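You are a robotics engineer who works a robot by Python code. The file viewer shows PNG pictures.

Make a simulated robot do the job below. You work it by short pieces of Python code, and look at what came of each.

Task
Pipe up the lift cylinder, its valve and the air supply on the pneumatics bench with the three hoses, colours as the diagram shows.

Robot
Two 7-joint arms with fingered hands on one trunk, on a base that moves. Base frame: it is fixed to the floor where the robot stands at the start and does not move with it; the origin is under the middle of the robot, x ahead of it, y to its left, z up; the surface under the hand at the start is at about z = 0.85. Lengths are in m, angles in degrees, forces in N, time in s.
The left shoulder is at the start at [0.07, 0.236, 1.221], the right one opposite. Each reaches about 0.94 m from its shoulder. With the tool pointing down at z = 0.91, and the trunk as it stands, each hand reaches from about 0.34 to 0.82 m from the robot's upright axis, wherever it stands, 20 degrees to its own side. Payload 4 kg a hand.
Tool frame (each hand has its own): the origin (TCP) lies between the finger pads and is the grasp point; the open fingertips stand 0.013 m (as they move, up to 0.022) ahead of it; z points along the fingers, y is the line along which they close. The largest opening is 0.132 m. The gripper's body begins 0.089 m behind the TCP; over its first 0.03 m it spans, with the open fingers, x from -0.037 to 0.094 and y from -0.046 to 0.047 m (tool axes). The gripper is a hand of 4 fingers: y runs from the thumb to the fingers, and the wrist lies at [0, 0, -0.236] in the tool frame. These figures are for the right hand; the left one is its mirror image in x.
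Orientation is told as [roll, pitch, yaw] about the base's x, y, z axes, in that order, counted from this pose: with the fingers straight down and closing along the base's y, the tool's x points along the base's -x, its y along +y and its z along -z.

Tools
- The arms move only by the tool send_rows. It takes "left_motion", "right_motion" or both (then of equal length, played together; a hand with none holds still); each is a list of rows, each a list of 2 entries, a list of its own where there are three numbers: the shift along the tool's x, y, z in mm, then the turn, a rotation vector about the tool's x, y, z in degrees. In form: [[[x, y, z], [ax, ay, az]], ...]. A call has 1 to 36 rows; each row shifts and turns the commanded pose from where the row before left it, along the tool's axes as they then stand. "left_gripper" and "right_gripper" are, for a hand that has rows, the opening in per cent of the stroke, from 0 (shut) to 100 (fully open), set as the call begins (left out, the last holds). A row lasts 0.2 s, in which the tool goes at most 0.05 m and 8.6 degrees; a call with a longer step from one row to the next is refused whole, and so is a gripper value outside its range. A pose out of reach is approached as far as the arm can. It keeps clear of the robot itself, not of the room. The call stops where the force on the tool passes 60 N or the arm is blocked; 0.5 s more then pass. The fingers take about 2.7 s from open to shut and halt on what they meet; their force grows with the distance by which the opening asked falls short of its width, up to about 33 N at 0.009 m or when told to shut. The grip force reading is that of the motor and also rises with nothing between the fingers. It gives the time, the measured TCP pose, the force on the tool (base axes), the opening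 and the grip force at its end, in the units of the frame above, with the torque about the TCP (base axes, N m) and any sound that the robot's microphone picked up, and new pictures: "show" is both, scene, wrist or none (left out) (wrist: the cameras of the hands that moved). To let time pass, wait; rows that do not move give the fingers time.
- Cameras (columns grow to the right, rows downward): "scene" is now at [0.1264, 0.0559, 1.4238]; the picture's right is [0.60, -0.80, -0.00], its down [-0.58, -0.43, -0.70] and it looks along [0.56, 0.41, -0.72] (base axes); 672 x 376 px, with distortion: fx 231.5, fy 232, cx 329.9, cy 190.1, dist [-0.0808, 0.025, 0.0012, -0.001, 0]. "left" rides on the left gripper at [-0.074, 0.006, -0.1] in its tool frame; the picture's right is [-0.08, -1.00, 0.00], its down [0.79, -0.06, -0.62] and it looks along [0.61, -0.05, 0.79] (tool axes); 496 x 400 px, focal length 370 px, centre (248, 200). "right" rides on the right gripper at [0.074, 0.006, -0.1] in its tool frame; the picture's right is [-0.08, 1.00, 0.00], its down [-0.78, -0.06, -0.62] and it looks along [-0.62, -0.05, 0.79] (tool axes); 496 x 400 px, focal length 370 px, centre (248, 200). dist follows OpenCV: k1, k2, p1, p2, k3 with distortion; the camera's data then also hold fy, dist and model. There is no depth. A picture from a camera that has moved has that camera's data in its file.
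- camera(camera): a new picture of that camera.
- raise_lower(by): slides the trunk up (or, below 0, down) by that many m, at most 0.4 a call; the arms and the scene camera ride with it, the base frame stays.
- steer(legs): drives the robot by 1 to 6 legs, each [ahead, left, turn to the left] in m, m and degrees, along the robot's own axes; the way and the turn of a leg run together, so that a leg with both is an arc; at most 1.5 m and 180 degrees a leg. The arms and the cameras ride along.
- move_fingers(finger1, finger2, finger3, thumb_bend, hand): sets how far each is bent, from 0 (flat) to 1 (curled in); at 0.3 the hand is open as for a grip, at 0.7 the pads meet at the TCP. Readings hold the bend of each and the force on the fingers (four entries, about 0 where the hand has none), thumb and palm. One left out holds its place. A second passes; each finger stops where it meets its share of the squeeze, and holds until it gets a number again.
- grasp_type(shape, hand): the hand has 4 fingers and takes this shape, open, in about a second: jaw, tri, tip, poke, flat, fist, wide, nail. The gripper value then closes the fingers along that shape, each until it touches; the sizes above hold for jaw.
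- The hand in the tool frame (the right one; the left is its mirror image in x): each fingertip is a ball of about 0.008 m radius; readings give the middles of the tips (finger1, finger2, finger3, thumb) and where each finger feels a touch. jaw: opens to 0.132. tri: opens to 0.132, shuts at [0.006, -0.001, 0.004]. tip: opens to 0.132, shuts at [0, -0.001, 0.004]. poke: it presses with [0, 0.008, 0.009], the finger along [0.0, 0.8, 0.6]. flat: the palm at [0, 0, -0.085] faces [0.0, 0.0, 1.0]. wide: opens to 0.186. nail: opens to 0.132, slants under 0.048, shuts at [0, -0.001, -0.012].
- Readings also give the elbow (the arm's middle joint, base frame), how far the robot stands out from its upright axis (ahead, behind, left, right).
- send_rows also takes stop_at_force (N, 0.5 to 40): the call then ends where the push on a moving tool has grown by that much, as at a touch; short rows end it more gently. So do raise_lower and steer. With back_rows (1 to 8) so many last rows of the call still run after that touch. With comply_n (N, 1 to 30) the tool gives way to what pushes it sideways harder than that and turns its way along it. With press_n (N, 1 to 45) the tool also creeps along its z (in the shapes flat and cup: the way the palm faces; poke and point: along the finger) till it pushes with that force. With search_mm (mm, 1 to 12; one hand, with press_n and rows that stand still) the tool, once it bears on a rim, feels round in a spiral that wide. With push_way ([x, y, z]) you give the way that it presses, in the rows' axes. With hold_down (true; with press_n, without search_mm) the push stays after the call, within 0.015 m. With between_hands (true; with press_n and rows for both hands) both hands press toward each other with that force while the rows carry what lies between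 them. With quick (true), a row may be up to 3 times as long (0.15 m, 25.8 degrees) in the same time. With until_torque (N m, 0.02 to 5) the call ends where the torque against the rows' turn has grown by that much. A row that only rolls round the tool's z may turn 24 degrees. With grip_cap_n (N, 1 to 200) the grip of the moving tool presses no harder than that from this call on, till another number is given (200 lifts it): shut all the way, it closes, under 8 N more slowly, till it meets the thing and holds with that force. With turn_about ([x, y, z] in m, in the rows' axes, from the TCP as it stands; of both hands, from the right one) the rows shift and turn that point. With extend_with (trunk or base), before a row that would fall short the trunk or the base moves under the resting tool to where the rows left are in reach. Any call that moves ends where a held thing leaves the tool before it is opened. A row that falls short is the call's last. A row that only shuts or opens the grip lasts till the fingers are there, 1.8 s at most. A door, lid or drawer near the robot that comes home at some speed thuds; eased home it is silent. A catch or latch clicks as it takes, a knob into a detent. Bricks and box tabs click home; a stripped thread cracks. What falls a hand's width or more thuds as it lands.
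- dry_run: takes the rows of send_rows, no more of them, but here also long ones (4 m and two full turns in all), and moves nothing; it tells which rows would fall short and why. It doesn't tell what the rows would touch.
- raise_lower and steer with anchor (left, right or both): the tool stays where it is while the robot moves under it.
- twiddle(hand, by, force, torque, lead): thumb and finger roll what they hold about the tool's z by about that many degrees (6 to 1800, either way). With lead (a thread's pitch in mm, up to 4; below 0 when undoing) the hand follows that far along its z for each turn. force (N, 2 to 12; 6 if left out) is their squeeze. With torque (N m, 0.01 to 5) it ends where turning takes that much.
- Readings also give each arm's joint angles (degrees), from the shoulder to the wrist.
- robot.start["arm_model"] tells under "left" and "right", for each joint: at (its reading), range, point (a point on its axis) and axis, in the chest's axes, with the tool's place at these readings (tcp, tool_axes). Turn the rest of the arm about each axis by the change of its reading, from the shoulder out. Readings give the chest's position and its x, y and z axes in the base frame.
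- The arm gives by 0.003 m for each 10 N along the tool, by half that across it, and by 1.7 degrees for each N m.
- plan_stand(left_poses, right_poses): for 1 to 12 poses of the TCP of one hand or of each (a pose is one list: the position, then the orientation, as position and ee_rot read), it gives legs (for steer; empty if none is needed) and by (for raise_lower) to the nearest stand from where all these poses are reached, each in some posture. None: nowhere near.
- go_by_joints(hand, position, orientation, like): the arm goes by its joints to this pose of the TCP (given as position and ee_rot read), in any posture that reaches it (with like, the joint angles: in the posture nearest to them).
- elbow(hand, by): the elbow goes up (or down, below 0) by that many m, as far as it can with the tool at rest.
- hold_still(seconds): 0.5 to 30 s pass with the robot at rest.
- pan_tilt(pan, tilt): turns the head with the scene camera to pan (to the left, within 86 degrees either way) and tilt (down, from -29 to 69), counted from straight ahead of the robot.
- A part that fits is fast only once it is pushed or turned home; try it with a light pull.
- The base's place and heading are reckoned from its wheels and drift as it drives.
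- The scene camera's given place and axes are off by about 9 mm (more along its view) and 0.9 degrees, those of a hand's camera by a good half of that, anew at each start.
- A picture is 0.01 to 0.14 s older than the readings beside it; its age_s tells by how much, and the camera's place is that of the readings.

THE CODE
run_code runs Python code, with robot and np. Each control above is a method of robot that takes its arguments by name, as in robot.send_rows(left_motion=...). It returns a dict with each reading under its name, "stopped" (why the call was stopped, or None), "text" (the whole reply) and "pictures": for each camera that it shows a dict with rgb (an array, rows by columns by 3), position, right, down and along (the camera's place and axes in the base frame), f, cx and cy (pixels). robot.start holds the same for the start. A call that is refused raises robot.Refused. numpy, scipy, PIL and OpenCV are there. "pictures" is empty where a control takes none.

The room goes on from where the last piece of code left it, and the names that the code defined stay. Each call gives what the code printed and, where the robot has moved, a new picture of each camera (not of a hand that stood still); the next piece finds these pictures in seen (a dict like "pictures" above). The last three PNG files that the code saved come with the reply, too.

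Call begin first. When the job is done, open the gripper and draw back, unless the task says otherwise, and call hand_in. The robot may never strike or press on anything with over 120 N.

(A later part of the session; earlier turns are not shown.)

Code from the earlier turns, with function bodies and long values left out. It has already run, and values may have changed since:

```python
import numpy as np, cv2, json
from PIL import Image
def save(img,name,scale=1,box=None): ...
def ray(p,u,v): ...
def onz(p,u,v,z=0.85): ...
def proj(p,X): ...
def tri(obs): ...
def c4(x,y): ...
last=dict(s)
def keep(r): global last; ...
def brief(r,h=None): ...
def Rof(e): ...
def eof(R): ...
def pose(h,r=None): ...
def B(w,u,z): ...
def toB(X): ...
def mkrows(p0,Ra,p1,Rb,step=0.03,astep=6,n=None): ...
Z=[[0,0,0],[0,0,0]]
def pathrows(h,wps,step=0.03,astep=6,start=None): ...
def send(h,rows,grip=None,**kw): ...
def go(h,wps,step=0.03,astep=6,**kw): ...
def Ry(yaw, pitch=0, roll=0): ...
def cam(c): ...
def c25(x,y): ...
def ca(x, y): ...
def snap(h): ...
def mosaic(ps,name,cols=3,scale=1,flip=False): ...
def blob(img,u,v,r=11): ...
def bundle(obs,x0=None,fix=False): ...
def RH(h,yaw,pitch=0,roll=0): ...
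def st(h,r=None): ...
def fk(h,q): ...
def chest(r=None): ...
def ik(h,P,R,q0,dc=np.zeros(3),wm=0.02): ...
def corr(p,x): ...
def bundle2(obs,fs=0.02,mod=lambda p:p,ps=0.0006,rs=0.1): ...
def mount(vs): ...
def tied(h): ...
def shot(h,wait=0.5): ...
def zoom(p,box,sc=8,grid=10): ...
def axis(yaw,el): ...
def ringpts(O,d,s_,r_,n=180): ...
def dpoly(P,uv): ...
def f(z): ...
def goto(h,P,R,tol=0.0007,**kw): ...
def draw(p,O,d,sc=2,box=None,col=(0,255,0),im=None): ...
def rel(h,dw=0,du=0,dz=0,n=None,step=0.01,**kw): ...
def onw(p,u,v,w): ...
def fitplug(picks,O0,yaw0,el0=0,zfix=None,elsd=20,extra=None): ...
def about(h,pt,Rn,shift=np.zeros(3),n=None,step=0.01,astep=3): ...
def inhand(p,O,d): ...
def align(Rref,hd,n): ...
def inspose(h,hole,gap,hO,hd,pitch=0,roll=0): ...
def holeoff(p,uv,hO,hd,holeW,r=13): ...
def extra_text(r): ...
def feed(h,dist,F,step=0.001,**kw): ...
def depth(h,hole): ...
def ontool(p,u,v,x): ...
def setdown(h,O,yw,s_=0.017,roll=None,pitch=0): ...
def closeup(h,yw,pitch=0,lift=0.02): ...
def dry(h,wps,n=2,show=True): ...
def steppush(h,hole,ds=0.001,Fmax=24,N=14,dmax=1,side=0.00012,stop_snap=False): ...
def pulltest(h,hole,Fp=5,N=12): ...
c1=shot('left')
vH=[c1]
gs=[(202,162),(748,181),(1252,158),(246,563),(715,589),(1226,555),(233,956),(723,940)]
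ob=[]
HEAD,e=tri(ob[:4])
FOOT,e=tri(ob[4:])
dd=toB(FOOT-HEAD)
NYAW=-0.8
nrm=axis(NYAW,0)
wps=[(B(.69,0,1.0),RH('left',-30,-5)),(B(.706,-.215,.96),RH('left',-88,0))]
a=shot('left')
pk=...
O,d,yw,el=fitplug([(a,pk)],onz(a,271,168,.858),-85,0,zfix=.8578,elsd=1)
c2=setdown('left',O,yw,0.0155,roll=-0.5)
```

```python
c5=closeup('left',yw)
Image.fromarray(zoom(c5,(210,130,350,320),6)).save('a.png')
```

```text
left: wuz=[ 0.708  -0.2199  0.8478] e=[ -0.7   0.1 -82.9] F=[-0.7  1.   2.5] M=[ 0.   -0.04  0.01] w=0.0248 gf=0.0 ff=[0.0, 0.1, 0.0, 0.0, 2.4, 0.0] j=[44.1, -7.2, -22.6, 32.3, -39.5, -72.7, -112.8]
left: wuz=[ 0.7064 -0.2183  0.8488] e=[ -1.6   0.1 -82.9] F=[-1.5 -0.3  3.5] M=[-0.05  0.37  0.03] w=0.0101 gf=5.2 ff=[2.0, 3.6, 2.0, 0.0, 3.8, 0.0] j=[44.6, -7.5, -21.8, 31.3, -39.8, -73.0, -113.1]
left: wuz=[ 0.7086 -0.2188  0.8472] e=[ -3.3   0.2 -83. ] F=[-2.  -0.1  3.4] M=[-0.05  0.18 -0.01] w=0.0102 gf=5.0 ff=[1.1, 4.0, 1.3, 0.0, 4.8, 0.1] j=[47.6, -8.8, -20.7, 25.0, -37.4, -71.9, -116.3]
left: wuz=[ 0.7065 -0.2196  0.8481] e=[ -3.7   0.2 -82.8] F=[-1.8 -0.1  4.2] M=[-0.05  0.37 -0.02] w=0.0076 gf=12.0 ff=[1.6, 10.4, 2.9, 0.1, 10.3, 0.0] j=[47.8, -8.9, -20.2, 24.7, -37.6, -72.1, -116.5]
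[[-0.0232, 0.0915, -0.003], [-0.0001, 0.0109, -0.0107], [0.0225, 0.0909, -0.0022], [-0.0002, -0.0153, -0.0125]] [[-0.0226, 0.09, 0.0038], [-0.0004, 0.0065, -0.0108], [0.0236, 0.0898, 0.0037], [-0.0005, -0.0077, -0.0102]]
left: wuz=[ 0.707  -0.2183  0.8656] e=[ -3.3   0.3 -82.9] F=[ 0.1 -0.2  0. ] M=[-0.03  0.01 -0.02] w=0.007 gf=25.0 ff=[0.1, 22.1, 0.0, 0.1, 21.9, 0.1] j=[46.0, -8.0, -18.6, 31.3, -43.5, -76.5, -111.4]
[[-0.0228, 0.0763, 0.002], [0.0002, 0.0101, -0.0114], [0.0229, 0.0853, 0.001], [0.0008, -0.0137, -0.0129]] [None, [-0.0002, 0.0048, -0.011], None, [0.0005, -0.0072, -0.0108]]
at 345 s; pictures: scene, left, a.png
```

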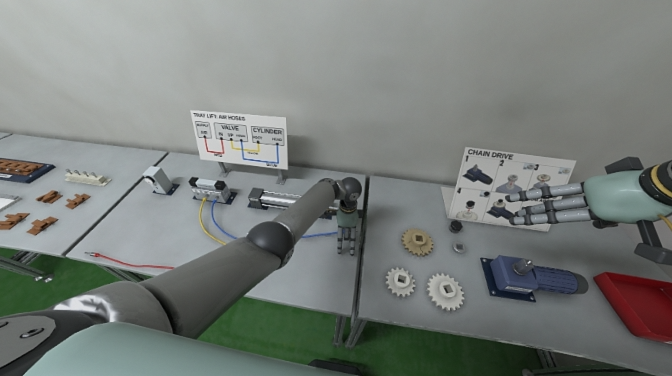

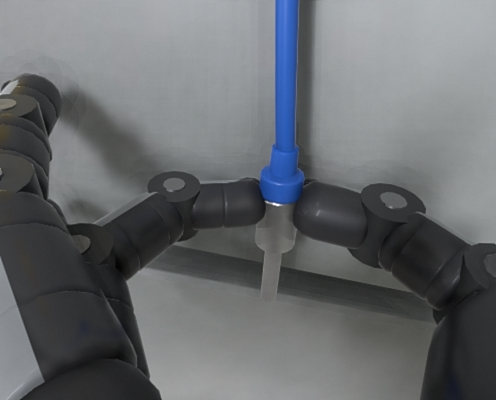

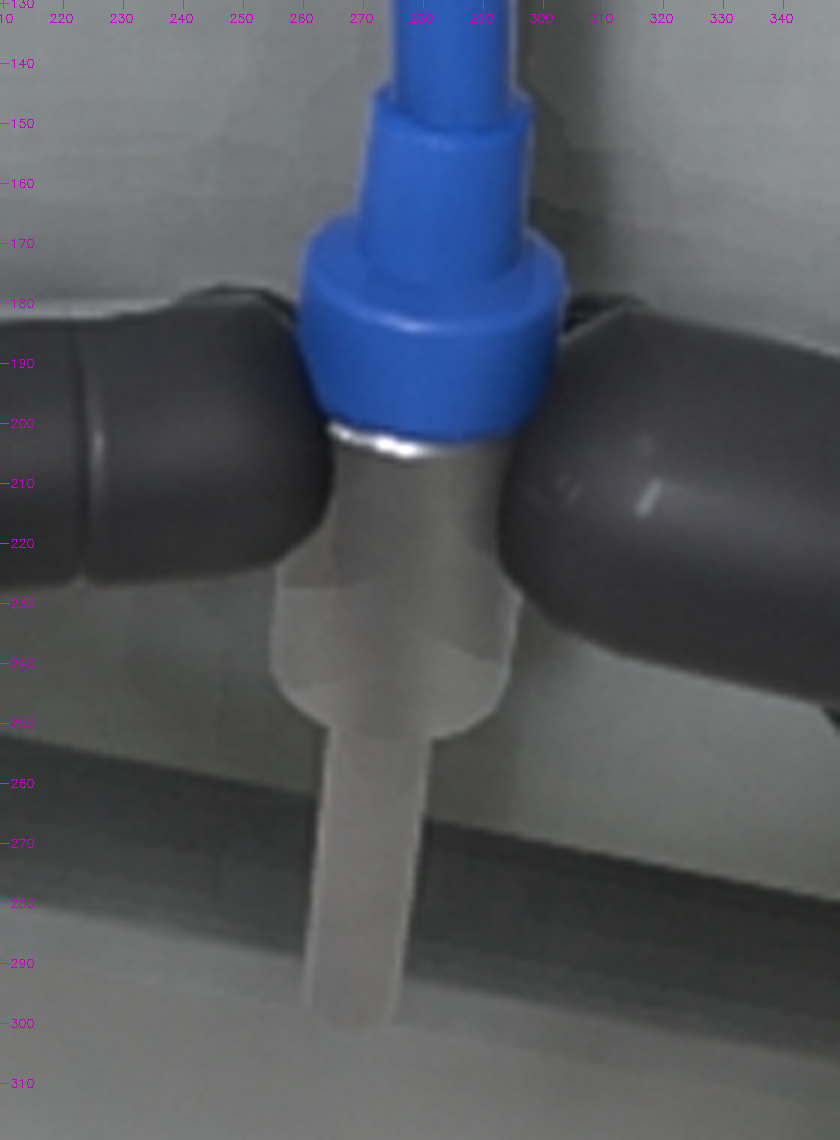

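```python
pk=dict(tp=[(260.3,295),(275.5,296.5),(268,301.7)],bf=[(254.7,238),(294.3,241.5),(274,253),(260,248),(287,250.7)],cf=[(281,203.3),(267,200),(294,201.7)],cr=[(259.7,175),(304,177.5),(282,185),(264,167.5),(300,170.5),(268,181.5),(296,183)])
O1,d1,yw1,el=fitplug([(c5,pk)],O+[0,0,.02],yw,0,elsd=10)
hO,hd=inhand(c5,O1,d1);print(hO,hd)
hole=HEAD
P,R=inspose('left',hole,0.03,hO,hd,0,-3.4)
wps=[(B(.695,-.19,.885),RH('left',-70,0,-3.4)),(B(.68,-.135,.887),RH('left',-30,0,-3.4))]
if dry('left',wps,3):
    r=go('left',wps,step=.012,astep=4);st('left')
    r=keep(robot.raise_lower(by=-0.07,anchor='left'));print(r['stopped']);st('left')
    if dry('left',[(P,R),(P+nrm*.065,R)],4):
        r=go('left',[(P,R)],step=.012,astep=4);st('left')
c6=shot('left');st('left')
Image.fromarray(zoom(c6,(200,130,360,370),5)).save('a.png')
```

```text
plug [ 0.7119 -0.2334  0.8776] yaw -80.9 el 4.6 rms 0.74 sd [0.2 0.4 0.5 0.2 0.4]
[ 0.0156 -0.0023 -0.0122] [ 0.9958 -0.0301 -0.0867]
every row is in reach
left: wuz=[ 0.6807 -0.135   0.8872] e=[ -3.7  -0.2 -29.8] F=[-0.5 -0.7  0.8] M=[-0.04 -0.02  0.02] w=0.0069 gf=24.8 ff=[0.1, 22.1, 0.0, 0.1, 21.6, 0.0] j=[27.5, -6.3, 1.5, 64.2, -42.4, -94.2, -75.1]
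None
left: wuz=[ 0.6806 -0.1354  0.8874] e=[ -3.8  -0.2 -30. ] F=[-0.3 -1.4 -0.1] M=[-0.   -0.01  0.02] w=0.0069 gf=25.4 ff=[0.0, 22.0, 0.0, 0.0, 21.5, 0.0] j=[27.7, -12.4, 8.4, 74.6, -42.6, -107.1, -79.5]
every row is in reach
left: wuz=[ 0.6996 -0.1104  0.8862] e=[-3.3  4.7 -2.9] F=[-0.3 -0.2  0.8] M=[ 0.01 -0.    0.01] w=0.0068 gf=24.9 ff=[0.1, 21.9, 0.1, 0.1, 21.4, 0.0] j=[31.7, -9.1, 7.0, 68.5, -29.9, -106.4, -63.5]
left: wuz=[ 0.6993 -0.1101  0.8859] e=[-3.4  4.4 -2.8] F=[-0.6 -0.2  0. ] M=[-0.01  0.02  0.  ] w=0.0068 gf=24.9 ff=[0.0, 22.0, 0.0, 0.1, 21.4, 0.0] j=[31.6, -9.0, 7.0, 68.6, -30.0, -106.3, -63.5]
at 353 s; pictures: scene, right, left, a.png
```

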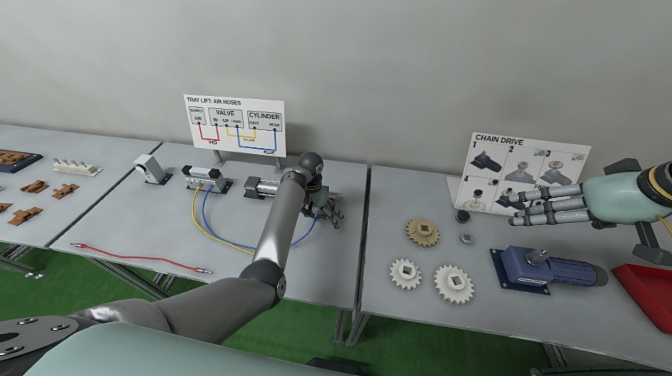

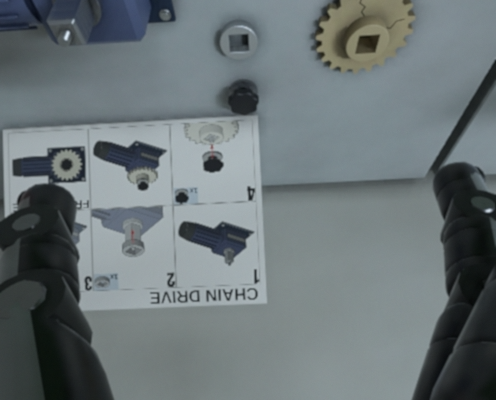

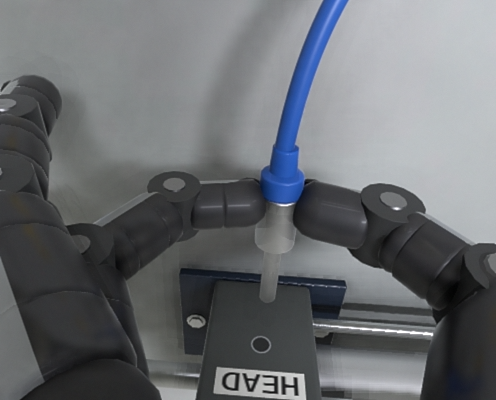

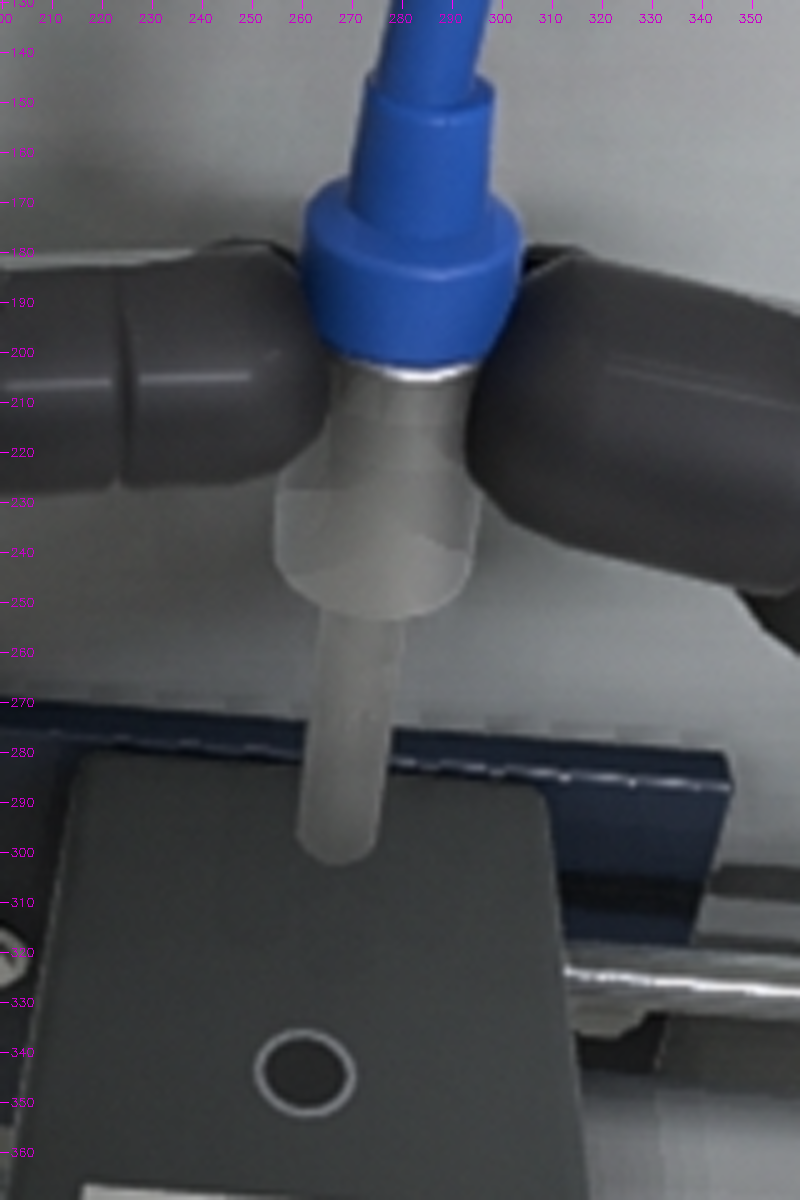

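```python
def ringc(img,u,v,rr=8.5):
    from scipy.ndimage import map_coordinates
    g=img.astype(float).mean(2)
    for it in range(2):
        pts=[]
        for t in np.linspace(0,2*np.pi,48,endpoint=False):
            rs=np.linspace(rr-3.5,rr+3.5,57);val=map_coordinates(g,[v+rs*np.sin(t),u+rs*np.cos(t)],order=3)
            k=rs[np.argmax(val)];pts.append((u+k*np.cos(t),v+k*np.sin(t)))
        (u,v),ax,an=cv2.fitEllipse(np.array(pts,np.float32))
    return u,v,max(ax)
def holeoff(p,uv,hO,hd,holeW,r=13,mode='blob'):
    b=blob(p['rgb'],*uv,r) if mode=='blob' else (ringc(p['rgb'],*uv) if mode=='ring' else (*uv,0))
    o,d_=ray(p,b[0],b[1]);H=o+d_*((holeW-o)@nrm)/(d_@nrm)
    tip=p['tp']+p['tR']@(hO+hd*0.0285);dd=p['tR']@hd
    e=H-tip;g=e@nrm;lat=e-nrm*g
    print('blob',np.round(b,1),'hole',toB(H),'gap %.1f'%(g*1000),'lat u,z',toB(lat)[1:]*1000,'dir',np.degrees(toB(dd)[1:]))
    return H,g,lat
pk=dict(tp=[(259,295.5),(275,296.7),(267,302.4)],bf=[(254.6,238),(294,241.5),(274,253.3),(260,248),(287,251)],cf=[(281,203),(267,200.5),(294,201.7)],cr=[(260,175),(304,177.5),(282,185),(264,167.5),(300,170.5),(268,181.5),(296,183)])
O1,d1,yw1,el=fitplug([(c6,pk)],c6['tp']+c6['tR']@hO,0,0,elsd=10)
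hO,hd=inhand(c6,O1,d1);print(hO,hd)
H,g,lat=holeoff(c6,(260.5,344.2),hO,hd,hole,mode='ring')
p,R=pose('left');Rn=align(R,hd,nrm)
r=send('left',about('left',hO+hd*.0285,Rn,lat+nrm*(g-0.013),step=.005,astep=1.5));c7=shot('left');st('left')
H,g,lat=holeoff(c7,proj(c7,H),hO,hd,hole,mode='ring')
Image.fromarray(np.hstack([zoom(c7,(200,150,360,350),5),draw(c7,c7['tp']+c7['tR']@hO,c7['tR']@hd,5,(200,150,360,350))])).save('a.png')
```

```text
plug [ 0.7159 -0.1081  0.8969] yaw -1.1 el 0.8 rms 0.75 sd [0.4 0.1 0.5 0.2 0.4]
[ 0.0156 -0.0021 -0.0124] [ 0.9954 -0.0239 -0.0923]
blob [260.5 344.2  18.6] hole [ 0.7743 -0.1096  0.8972] gap 29.9 lat u,z [-0.6124 -0.0773] dir [-1.1194  0.808 ]
left: wuz=[ 0.7161 -0.1104  0.8855] e=[-3.4  5.2 -2.4] F=[-0.   0.3  0.1] M=[0.   0.   0.02] w=0.0068 gf=25.0 ff=[0.1, 21.9, 0.0, 0.0, 21.4, 0.1] j=[35.4, -8.1, 6.3, 62.6, -28.8, -104.4, -63.3]
blob [264.9 319.8  19.7] hole [ 0.7743 -0.1087  0.8965] gap 13.0 lat u,z [0.1545 0.2056] dir [-0.7197  0.0084]
at 354 s; pictures: scene, left, a.png
```

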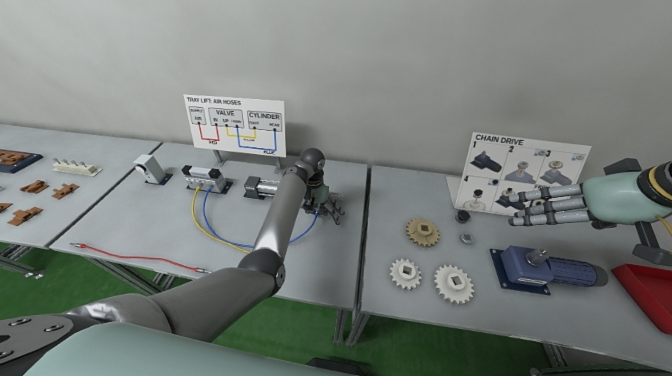

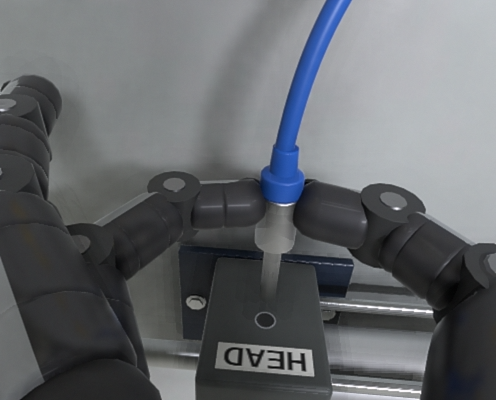

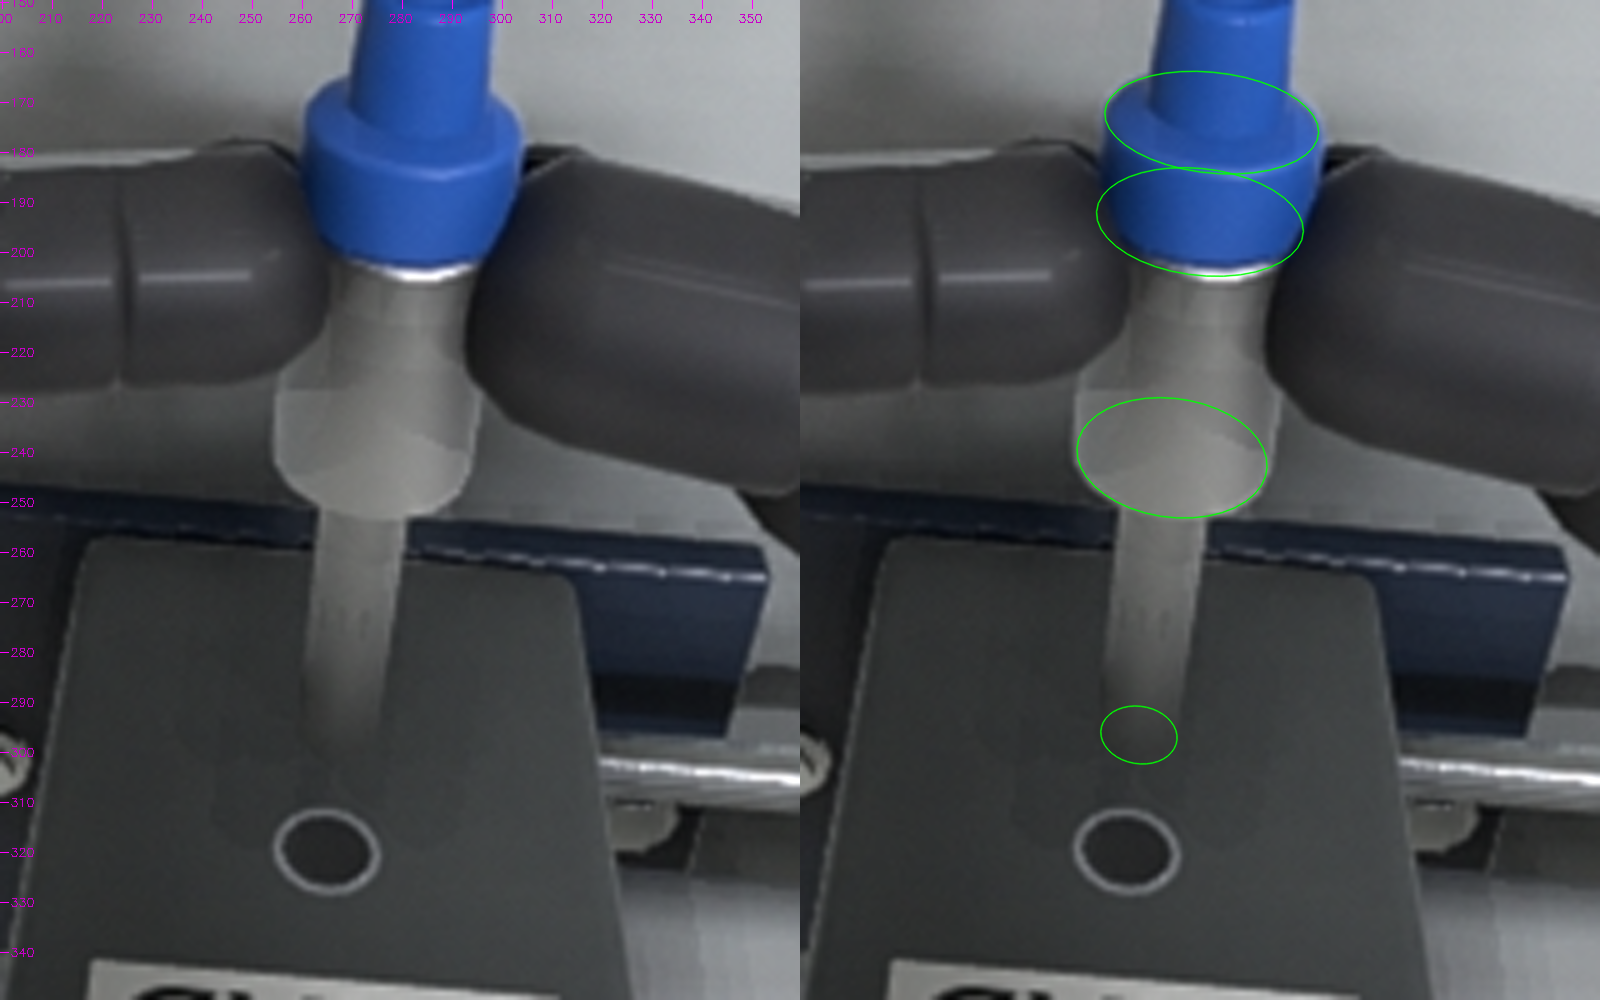

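```python
print('nut',toB(tri([(vH[2],116,128),(vH[3],177,206),(vH[0],112,182)])[0]))
r=feed('left',0.027,4,step=.0015);depth('left',H)
p,R=pose('left');dp=(p+R@(hO+hd*.0285)-H)@nrm
if dp>0.005:
    r=send('left',[Z]*2,grip=0,grip_cap_n=33)
    steppush('left',H,0.0015,23,30,dmax=.034)
c8=shot('left',0);print(last.get('left_touch'));st('left')
Image.fromarray(draw(c8,c8['tp']+c8['tR']@hO,c8['tR']@hd,5,(200,150,360,350))).save('a.png')
```

```text
nut [ 0.7992 -0.1777  0.8968]
STOP stopped in row 18 (left hand): the force on the tool changed by as much as was asked; the commanded pose now lies on the row's line, as far along as the tool got
left: wuz=[ 0.7406 -0.1104  0.8836] e=[-3.4  5.1 -2.3] F=[-1.   0.6 -0.2] M=[-0.02 -0.01  0.02] w=0.0069 gf=25.1 ff=[0.0, 21.7, 0.1, 0.0, 22.2, 0.0] j=[40.6, -6.6, 4.8, 53.6, -27.2, -100.3, -63.5]
tip past face 11.6 mm lat [ 0.1006 -2.0269]
depth 11.7 F [-3.4  2.1  0. ] M [-0.05 -0.05  0.09] [0.1, 27.9, 0.0, 0.0, 29.4, 0.1] 0.006
depth 11.9 F [-5.6  2.3  0.4] M [-0.03 -0.08  0.1 ] [0.0, 27.7, 0.0, 0.0, 29.7, 0.0] 0.0059
depth 15.2 F [-6.4  2.7  0.4] M [ 0.   -0.08  0.03] [0.1, 28.1, 0.0, 0.0, 28.8, 0.0] 0.0059
depth 15.4 F [-5.6  2.4  0.9] M [-0.   -0.05  0.04] [0.0, 28.0, 0.1, 0.0, 29.4, 0.1] 0.0059
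depth 16.9 F [-5.4  2.4  0. ] M [ 0.   -0.08  0.04] [0.0, 27.7, 0.1, 0.1, 29.4, 0.0] 0.0058
depth 17.4 F [-6.9  3.  -0.1] M [-0.03 -0.05  0.08] [0.1, 27.6, 0.1, 0.0, 29.5, 0.0] 0.0058
depth 18.2 F [-9.9  2.8  1.3] M [-0.03 -0.13  0.05] [0.1, 27.7, 0.0, 0.0, 29.8, 0.0] 0.0058
depth 19.4 F [-12.8   2.7   1.1] M [-0.05 -0.12  0.03] [0.0, 27.7, 0.0, 0.0, 29.5, 0.0] 0.0058
depth 19.9 F [-13.9   1.6   1.3] M [-0.05 -0.17  0.01] [0.0, 27.9, 0.0, 0.1, 29.3, 0.1] 0.0058
depth 19.3 F [-15.8   1.8   1.4] M [-0.03 -0.23  0.07] [0.0, 27.9, 0.1, 0.1, 29.0, 0.0] 0.0058
depth 23.1 F [-12.9   1.1   1.6] M [ 0.02 -0.15  0.02] [0.0, 29.2, 0.1, 0.0, 29.7, 0.0] 0.0057
depth 24.0 F [-12.9   1.2   1.4] M [-0.02 -0.16  0.01] [0.1, 29.3, 0.1, 0.1, 29.9, 0.1] 0.0057
depth 25.6 F [-12.6   1.1   1.1] M [ 0.04 -0.16  0.01] [0.1, 29.3, 0.1, 0.1, 29.4, 0.0] 0.0057
depth 28.4 F [-12.6   0.8   0.9] M [ 0.   -0.17  0.02] [0.0, 29.3, 0.0, 0.1, 29.4, 0.0] 0.0057
  >> heard: snap
depth 30.2 F [-13.    1.    2.7] M [-0.   -0.19  0.  ] [0.0, 29.6, 0.0, 0.0, 29.9, 0.0] 0.0057
depth 30.6 F [-13.7   0.9   2.1] M [-0.03 -0.16  0.02] [0.1, 29.4, 0.1, 0.0, 29.8, 0.0] 0.0057
depth 30.8 F [-17.7   0.8   3.8] M [-0.05 -0.24  0.08] [0.1, 29.9, 0.0, 0.0, 30.2, 0.0] 0.0058
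depth 31.0 F [-21.    2.    3.7] M [ 0.   -0.26  0.05] [0.0, 29.4, 0.1, 0.0, 30.7, 0.1] 0.0058
depth 30.5 F [-23.3  -0.1   2.7] M [-0.04 -0.28  0.07] [0.1, 29.9, 0.0, 0.0, 29.2, 0.0] 0.0058
[None, [0.0002, 0.0067, -0.0107], None, [-0.0004, -0.0079, -0.0116]]
left: wuz=[ 0.7595 -0.1111  0.8834] e=[-3.2  5.5 -2.4] F=[-23.7  -0.6   2. ] M=[-0.04 -0.28  0.07] w=0.0058 gf=33.5 ff=[0.1, 29.9, 0.0, 0.0, 29.2, 0.0] j=[47.0, -5.2, 2.8, 42.3, -24.8, -95.3, -64.6]
at 376 s; pictures: scene, left, a.png
```

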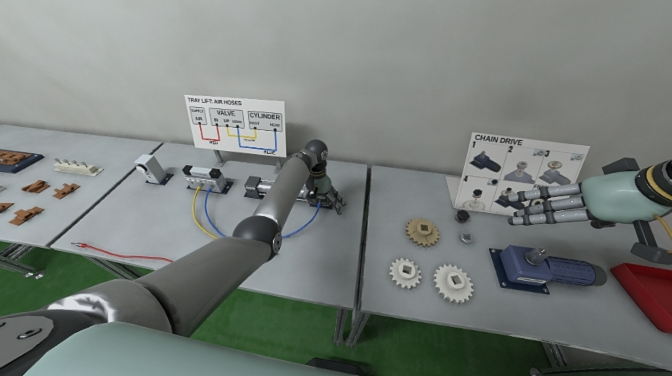

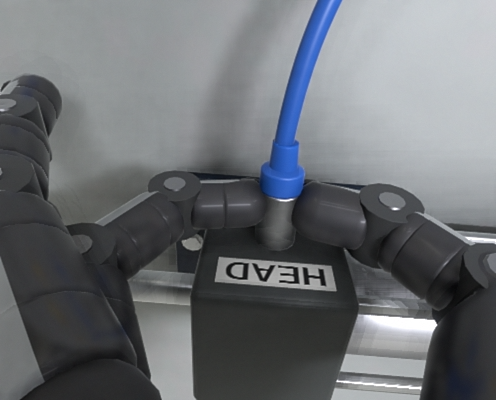

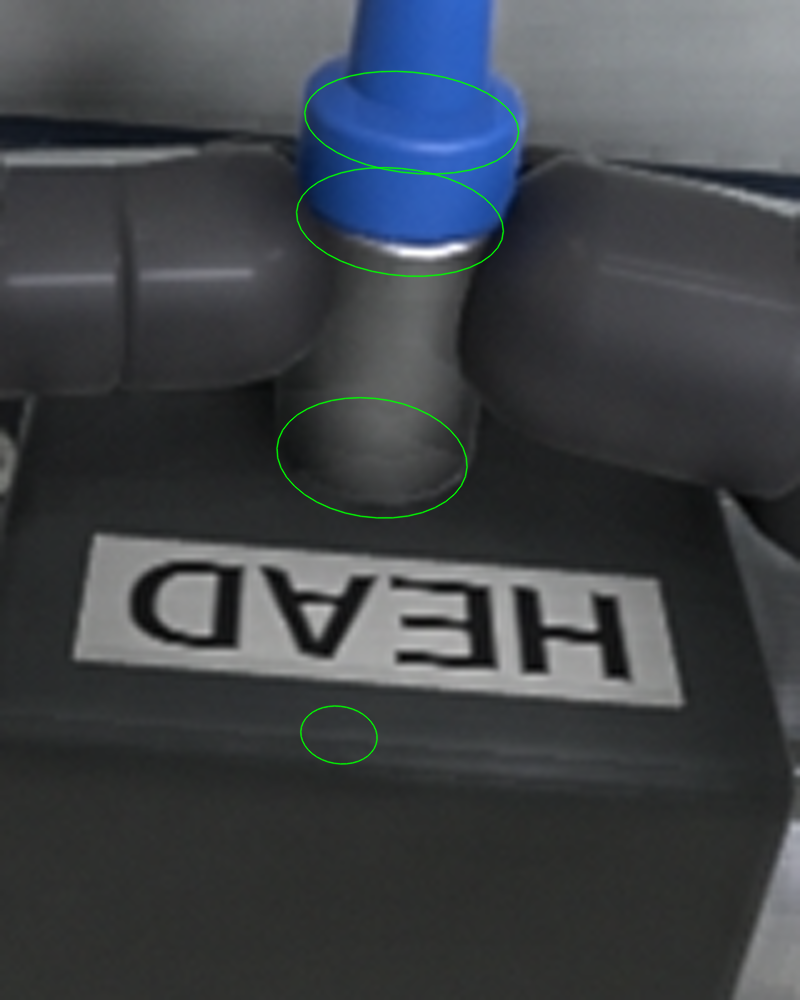

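```python
pulltest('left',H)
r=send('left',[Z]*7,grip=19);st('left')
r=rel('left',dw=-0.008,dz=0.022,step=.005,stop_at_force=4);st('left')
r=rel('left',dw=-0.02,dz=0.03,step=.02);st('left')
r=keep(robot.raise_lower(by=0.07))
r=go('left',[(B(.72,-.10,.99),RH('left',0,-15))]);c1=shot('left');st('left')
wps=[(B(.62,.02,.99),RH('left',-50,0)),(B(.56,.03,.96),RH('left',-77,0))]
if dry('left',wps,4):
    r=go('left',wps);st('left')
c2=shot('left');mosaic([c1,c2],'a.png',2,1.6)
```

```text
depth 30.3 F [-19.4   0.1   3. ]
depth 30.0 F [-14.8   0.4   2.5]
depth 30.3 F [-10.8  -0.2   0.8]
depth 29.9 F [-5.6 -0.1 -0.5]
depth 30.3 F [-2.1  0.1 -1.1]
depth 30.3 F [-2.   0.1 -1.8]
depth 30.1 F [ 0.9  0.8 -2.4]
depth 29.8 F [ 5.5  0.8 -2.4]
left: wuz=[ 0.7583 -0.1106  0.8857] e=[-3.4  5.3 -2.2] F=[ 0.3 -0.3 -0.2] M=[ 0.02  0.01 -0.01] w=0.0252 gf=0.0 ff=[0.0, 0.0, 0.1, 0.1, 0.1, 0.0] j=[45.0, -5.6, 3.7, 46.4, -25.9, -97.2, -64.0]
left: wuz=[ 0.7507 -0.1094  0.9076] e=[-3.4  5.3 -2.2] F=[ 0.4 -0.2  0.7] M=[-0.   -0.01  0.  ] w=0.0252 gf=0.0 ff=[0.0, 0.0, 0.0, 0.0, 0.1, 0.0] j=[43.1, -7.0, 5.9, 53.2, -27.4, -102.6, -63.5]
left: wuz=[ 0.7314 -0.1104  0.9385] e=[-3.6  5.3 -2.4] F=[ 0.3 -0.8 -0.9] M=[ 0.01 -0.04  0.  ] w=0.0252 gf=0.1 ff=[0.0, 0.0, 0.0, 0.1, 0.1, 0.0] j=[39.7, -9.8, 9.1, 64.2, -29.2, -110.7, -63.7]
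left: wuz=[ 0.7213 -0.0989  0.9917] e=[  0. -15.  -0.] F=[-0.  -0.1  0.5] M=[ 0.01 -0.04  0.02] w=0.0252 gf=0.2 ff=[0.0, 0.0, 0.0, 0.1, 0.0, 0.1] j=[23.0, -4.1, -1.2, 87.8, -34.0, -97.0, -53.8]
every row is in reach
left: wuz=[0.5571 0.0295 0.9573] e=[  0.1   0.  -77. ] F=[-0.8  0.2 -0.5] M=[ 0.01  0.01 -0.01] w=0.0252 gf=0.1 ff=[0.1, 0.0, 0.1, 0.0, 0.0, 0.0] j=[7.5, -10.8, 22.1, 107.3, -33.3, -113.6, -156.3]
at 395 s; pictures: scene, right, left, a.png
```

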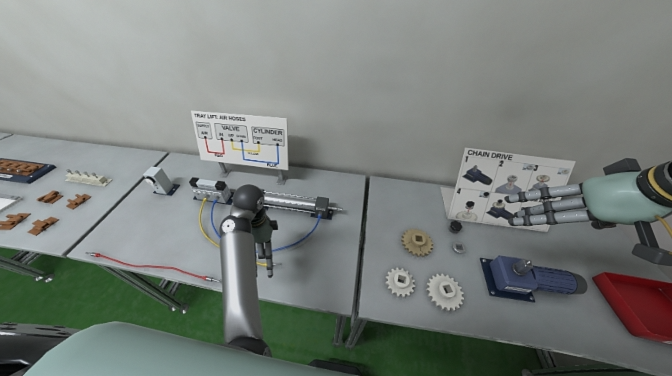

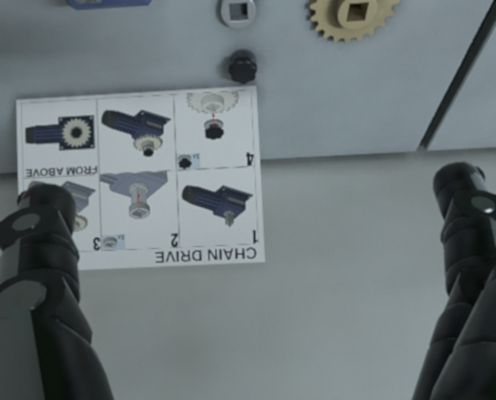

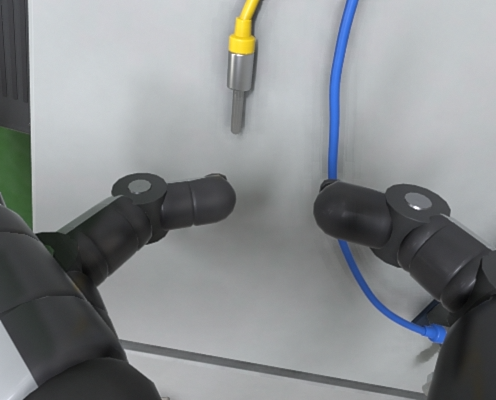

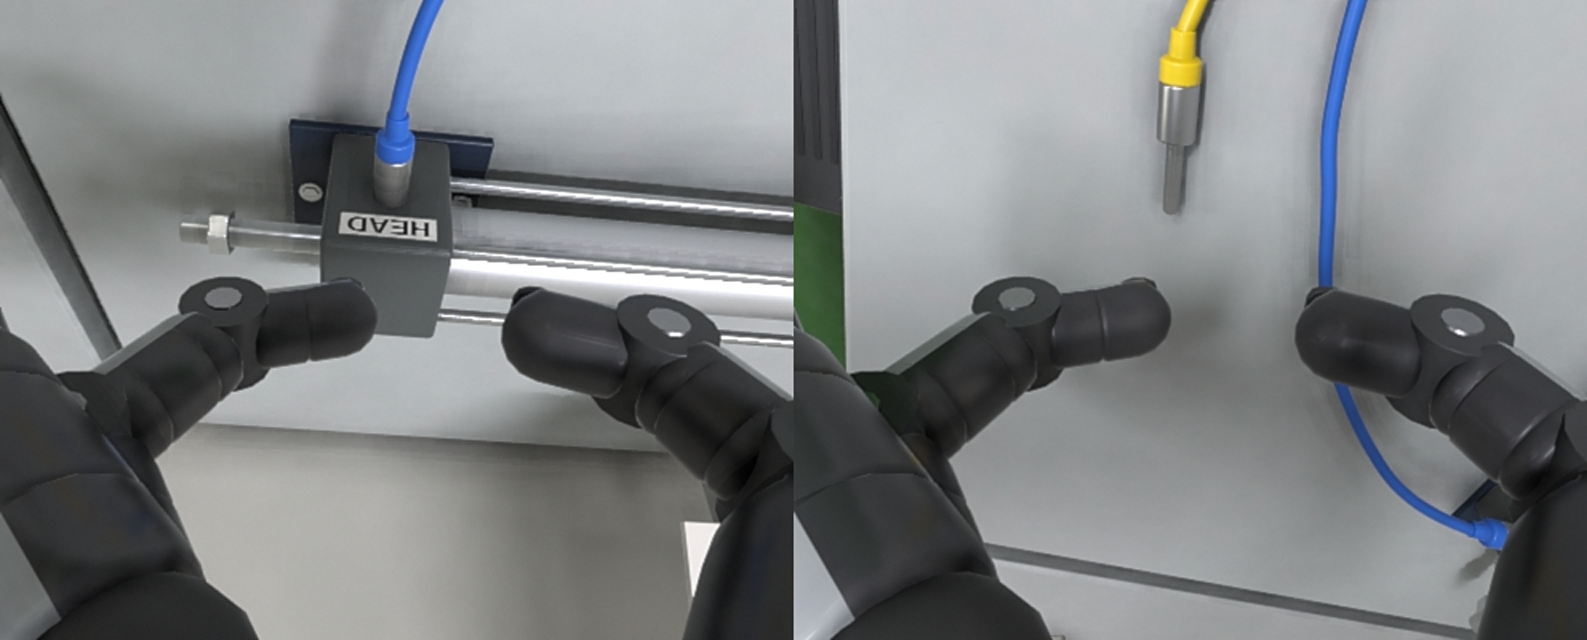

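```python
A_=toB(onz(c2,242,44,.858));B_=toB(onz(c2,236.5,130,.858));print(A_,B_,toB(onz(c2,340,50,.854)))
y0=np.degrees(np.arctan2(*(B_-A_)[[1,0]]));print(y0)
wps=[(B(A_[0],A_[1],.90),RH('left',y0,0))]
if dry('left',wps+[(B(A_[0],A_[1],.846),RH('left',y0,0,-4))],4):
    r=go('left',wps,step=.015,grip=18);r=send('left',[Z]*4);st('left');a=shot('left')
    Image.fromarray(zoom(a,(220,50,340,230),6)).save('a.png')
```

```text
[0.5401 0.0457 0.858 ] [ 0.5517 -0.0035  0.858 ] [0.5924 0.0579 0.854 ]
-76.76203936470169
every row is in reach
left: wuz=[0.5402 0.0454 0.9023] e=[  0.    0.  -76.9] F=[ 0.6  0.6 -0.2] M=[0.01 0.02 0.  ] w=0.0242 gf=0.1 ff=[0.0, 0.0, 0.1, 0.0, 0.0, 0.0] j=[2.8, -7.8, 22.9, 102.7, -34.9, -104.7, -154.9]
at 399 s; pictures: scene, left, a.png
```

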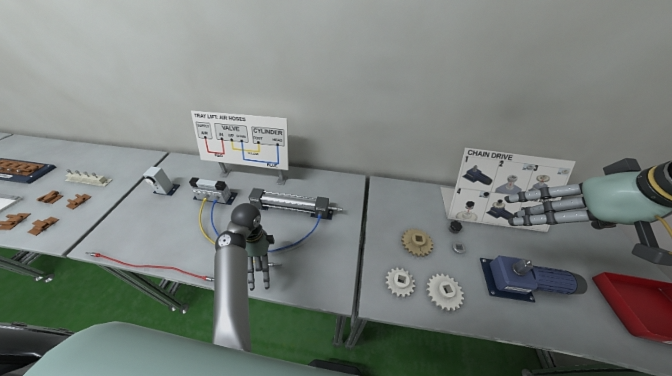

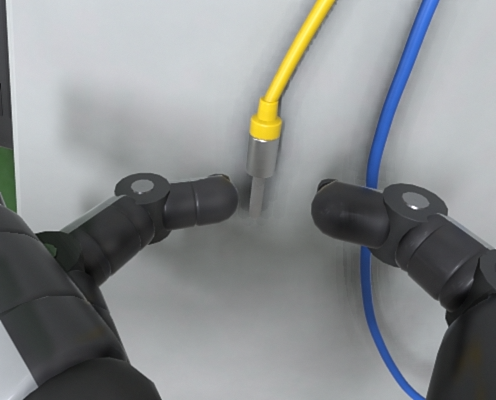

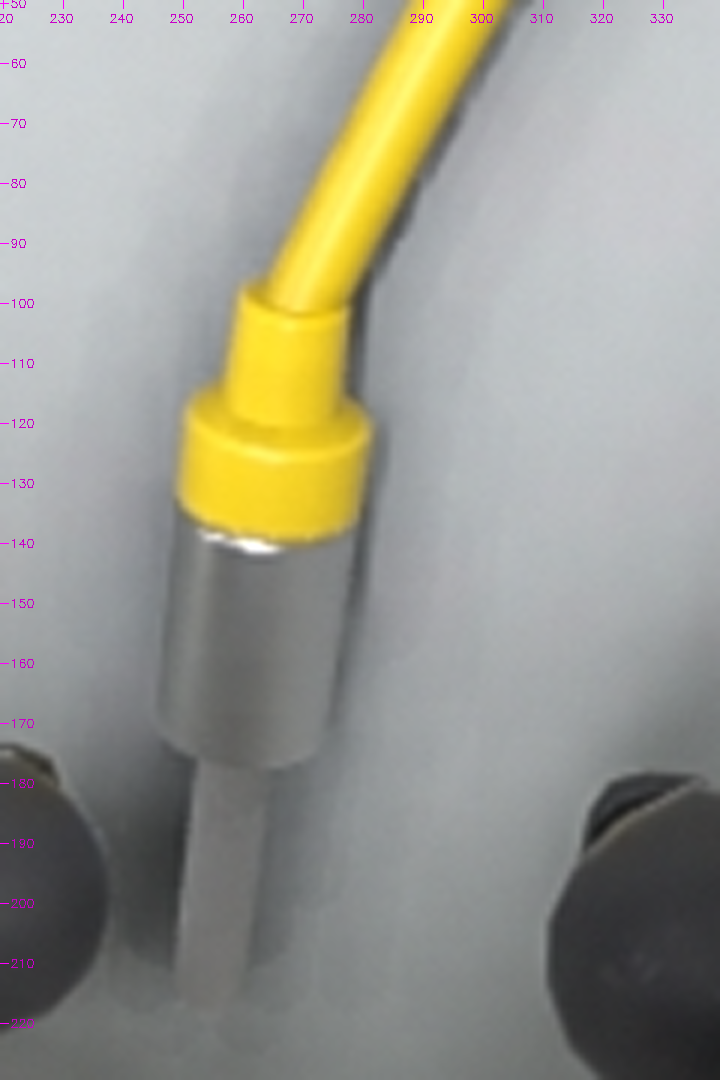

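```python
pk=dict(tp=[(248.5,213),(260,214.5),(254,219)],bf=[(245.7,167),(273.7,170.5),(259,177.7)],cf=[(249,131),(279.7,134),(264,140)],cr=[(250.3,119),(281.5,121.5),(265,125.5),(256,113.7),(277,116)])
O,d,yw,el=fitplug([(a,pk)],onz(a,260,169,.858),-77,0,zfix=.8578,elsd=1)
c2=setdown('left',O,yw,0.0145,roll=-0.5)
ok=last.get('left_touch') and last['left_touch'][3] is not None and pose('left')[0][2]<0.850
print(ok)
if ok:
    c5=closeup('left',yw)
    Image.fromarray(np.hstack([draw(c2,O,d,6,(210,130,350,320)),zoom(c5,(210,130,350,320),6)])).save('a.png')
```

```text
plug [0.5446 0.0231 0.8588] yaw -77.2 el 0.6 rms 0.56 sd [0.3 0.4 0.7 0.2 0.5]
left: wuz=[0.5403 0.0367 0.8615] e=[ -0.6  -0.1 -77.3] F=[ 0.7 -0.6  0.8] M=[-0.02  0.04  0.02] w=0.0242 gf=0.1 ff=[0.1, 0.0, 0.0, 0.0, 0.0, 0.1] j=[1.5, -4.5, 19.4, 96.2, -35.1, -98.1, -151.1]
STOP stopped in row 11 (left hand): the force on the tool changed by as much as was asked; the commanded pose now lies on the row's line, as far along as the tool got
left: wuz=[0.5418 0.0362 0.8477] e=[ -0.4  -0.1 -77.4] F=[-0.4  0.8  2.7] M=[-0.   -0.06  0.  ] w=0.0243 gf=0.1 ff=[0.1, 0.3, 0.0, 0.0, 2.8, 0.0] j=[1.2, -3.1, 18.0, 93.9, -35.0, -95.4, -149.8]
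[None, [-0.0021, 0.0162, -0.0028], None, [0.0001, -0.0214, -0.0034]]
True
left: wuz=[0.5416 0.036  0.848 ] e=[ -0.7  -0.  -76.8] F=[-0.6  0.   3.9] M=[-0.01 -0.07 -0.04] w=0.0248 gf=0.0 ff=[0.0, 0.0, 0.0, 0.1, 3.5, 0.0] j=[1.3, -3.1, 18.0, 93.8, -34.7, -95.8, -149.5]
left: wuz=[0.5418 0.036  0.8491] e=[ -1.5  -0.1 -76.9] F=[-2.5 -0.7  3.3] M=[-0.11  0.31 -0.04] w=0.0097 gf=5.1 ff=[1.8, 3.7, 2.1, 0.0, 3.8, 0.0] j=[1.9, -3.4, 18.4, 93.3, -34.8, -96.8, -149.9]
left: wuz=[0.5407 0.0373 0.8484] e=[ -3.5   0.3 -77.2] F=[-0.3 -0.3  3.5] M=[-0.05  0.17  0.03] w=0.0098 gf=5.4 ff=[0.9, 4.1, 1.2, 0.1, 5.9, 0.0] j=[3.2, -3.6, 18.8, 91.8, -34.8, -98.5, -150.4]
left: wuz=[0.5387 0.0368 0.8473] e=[ -3.8   0.2 -77.1] F=[-2.5 -1.8  6.2] M=[-0.06  0.36  0.05] w=0.0082 gf=11.7 ff=[2.4, 10.2, 1.8, 0.1, 11.3, 0.0] j=[3.4, -3.7, 19.0, 91.5, -34.8, -98.9, -150.5]
[[-0.0225, 0.09, -0.0025], [-0.0007, 0.0109, -0.0114], [0.0225, 0.0918, -0.0031], [-0.0001, -0.0148, -0.0127]] [[-0.0231, 0.0898, 0.0036], [0.0004, 0.005, -0.0103], [0.0232, 0.0907, 0.0034], [-0.0007, -0.0093, -0.011]]
left: wuz=[0.5409 0.0358 0.8655] e=[ -3.4   0.3 -77.1] F=[-0.1  0.2  0.8] M=[-0.03 -0.    0.02] w=0.0067 gf=25.4 ff=[0.1, 21.7, 0.0, 0.0, 21.9, 0.1] j=[3.5, -5.4, 20.2, 95.0, -35.3, -101.9, -151.4]
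[[-0.0235, 0.078, 0.0035], [-0.0003, 0.0104, -0.0112], [0.023, 0.0832, 0.0021], [-0.0001, -0.0142, -0.013]] [None, [0.0003, 0.0062, -0.0106], None, [-0.0003, -0.0078, -0.0118]]
at 414 s; pictures: scene, left, a.png
```

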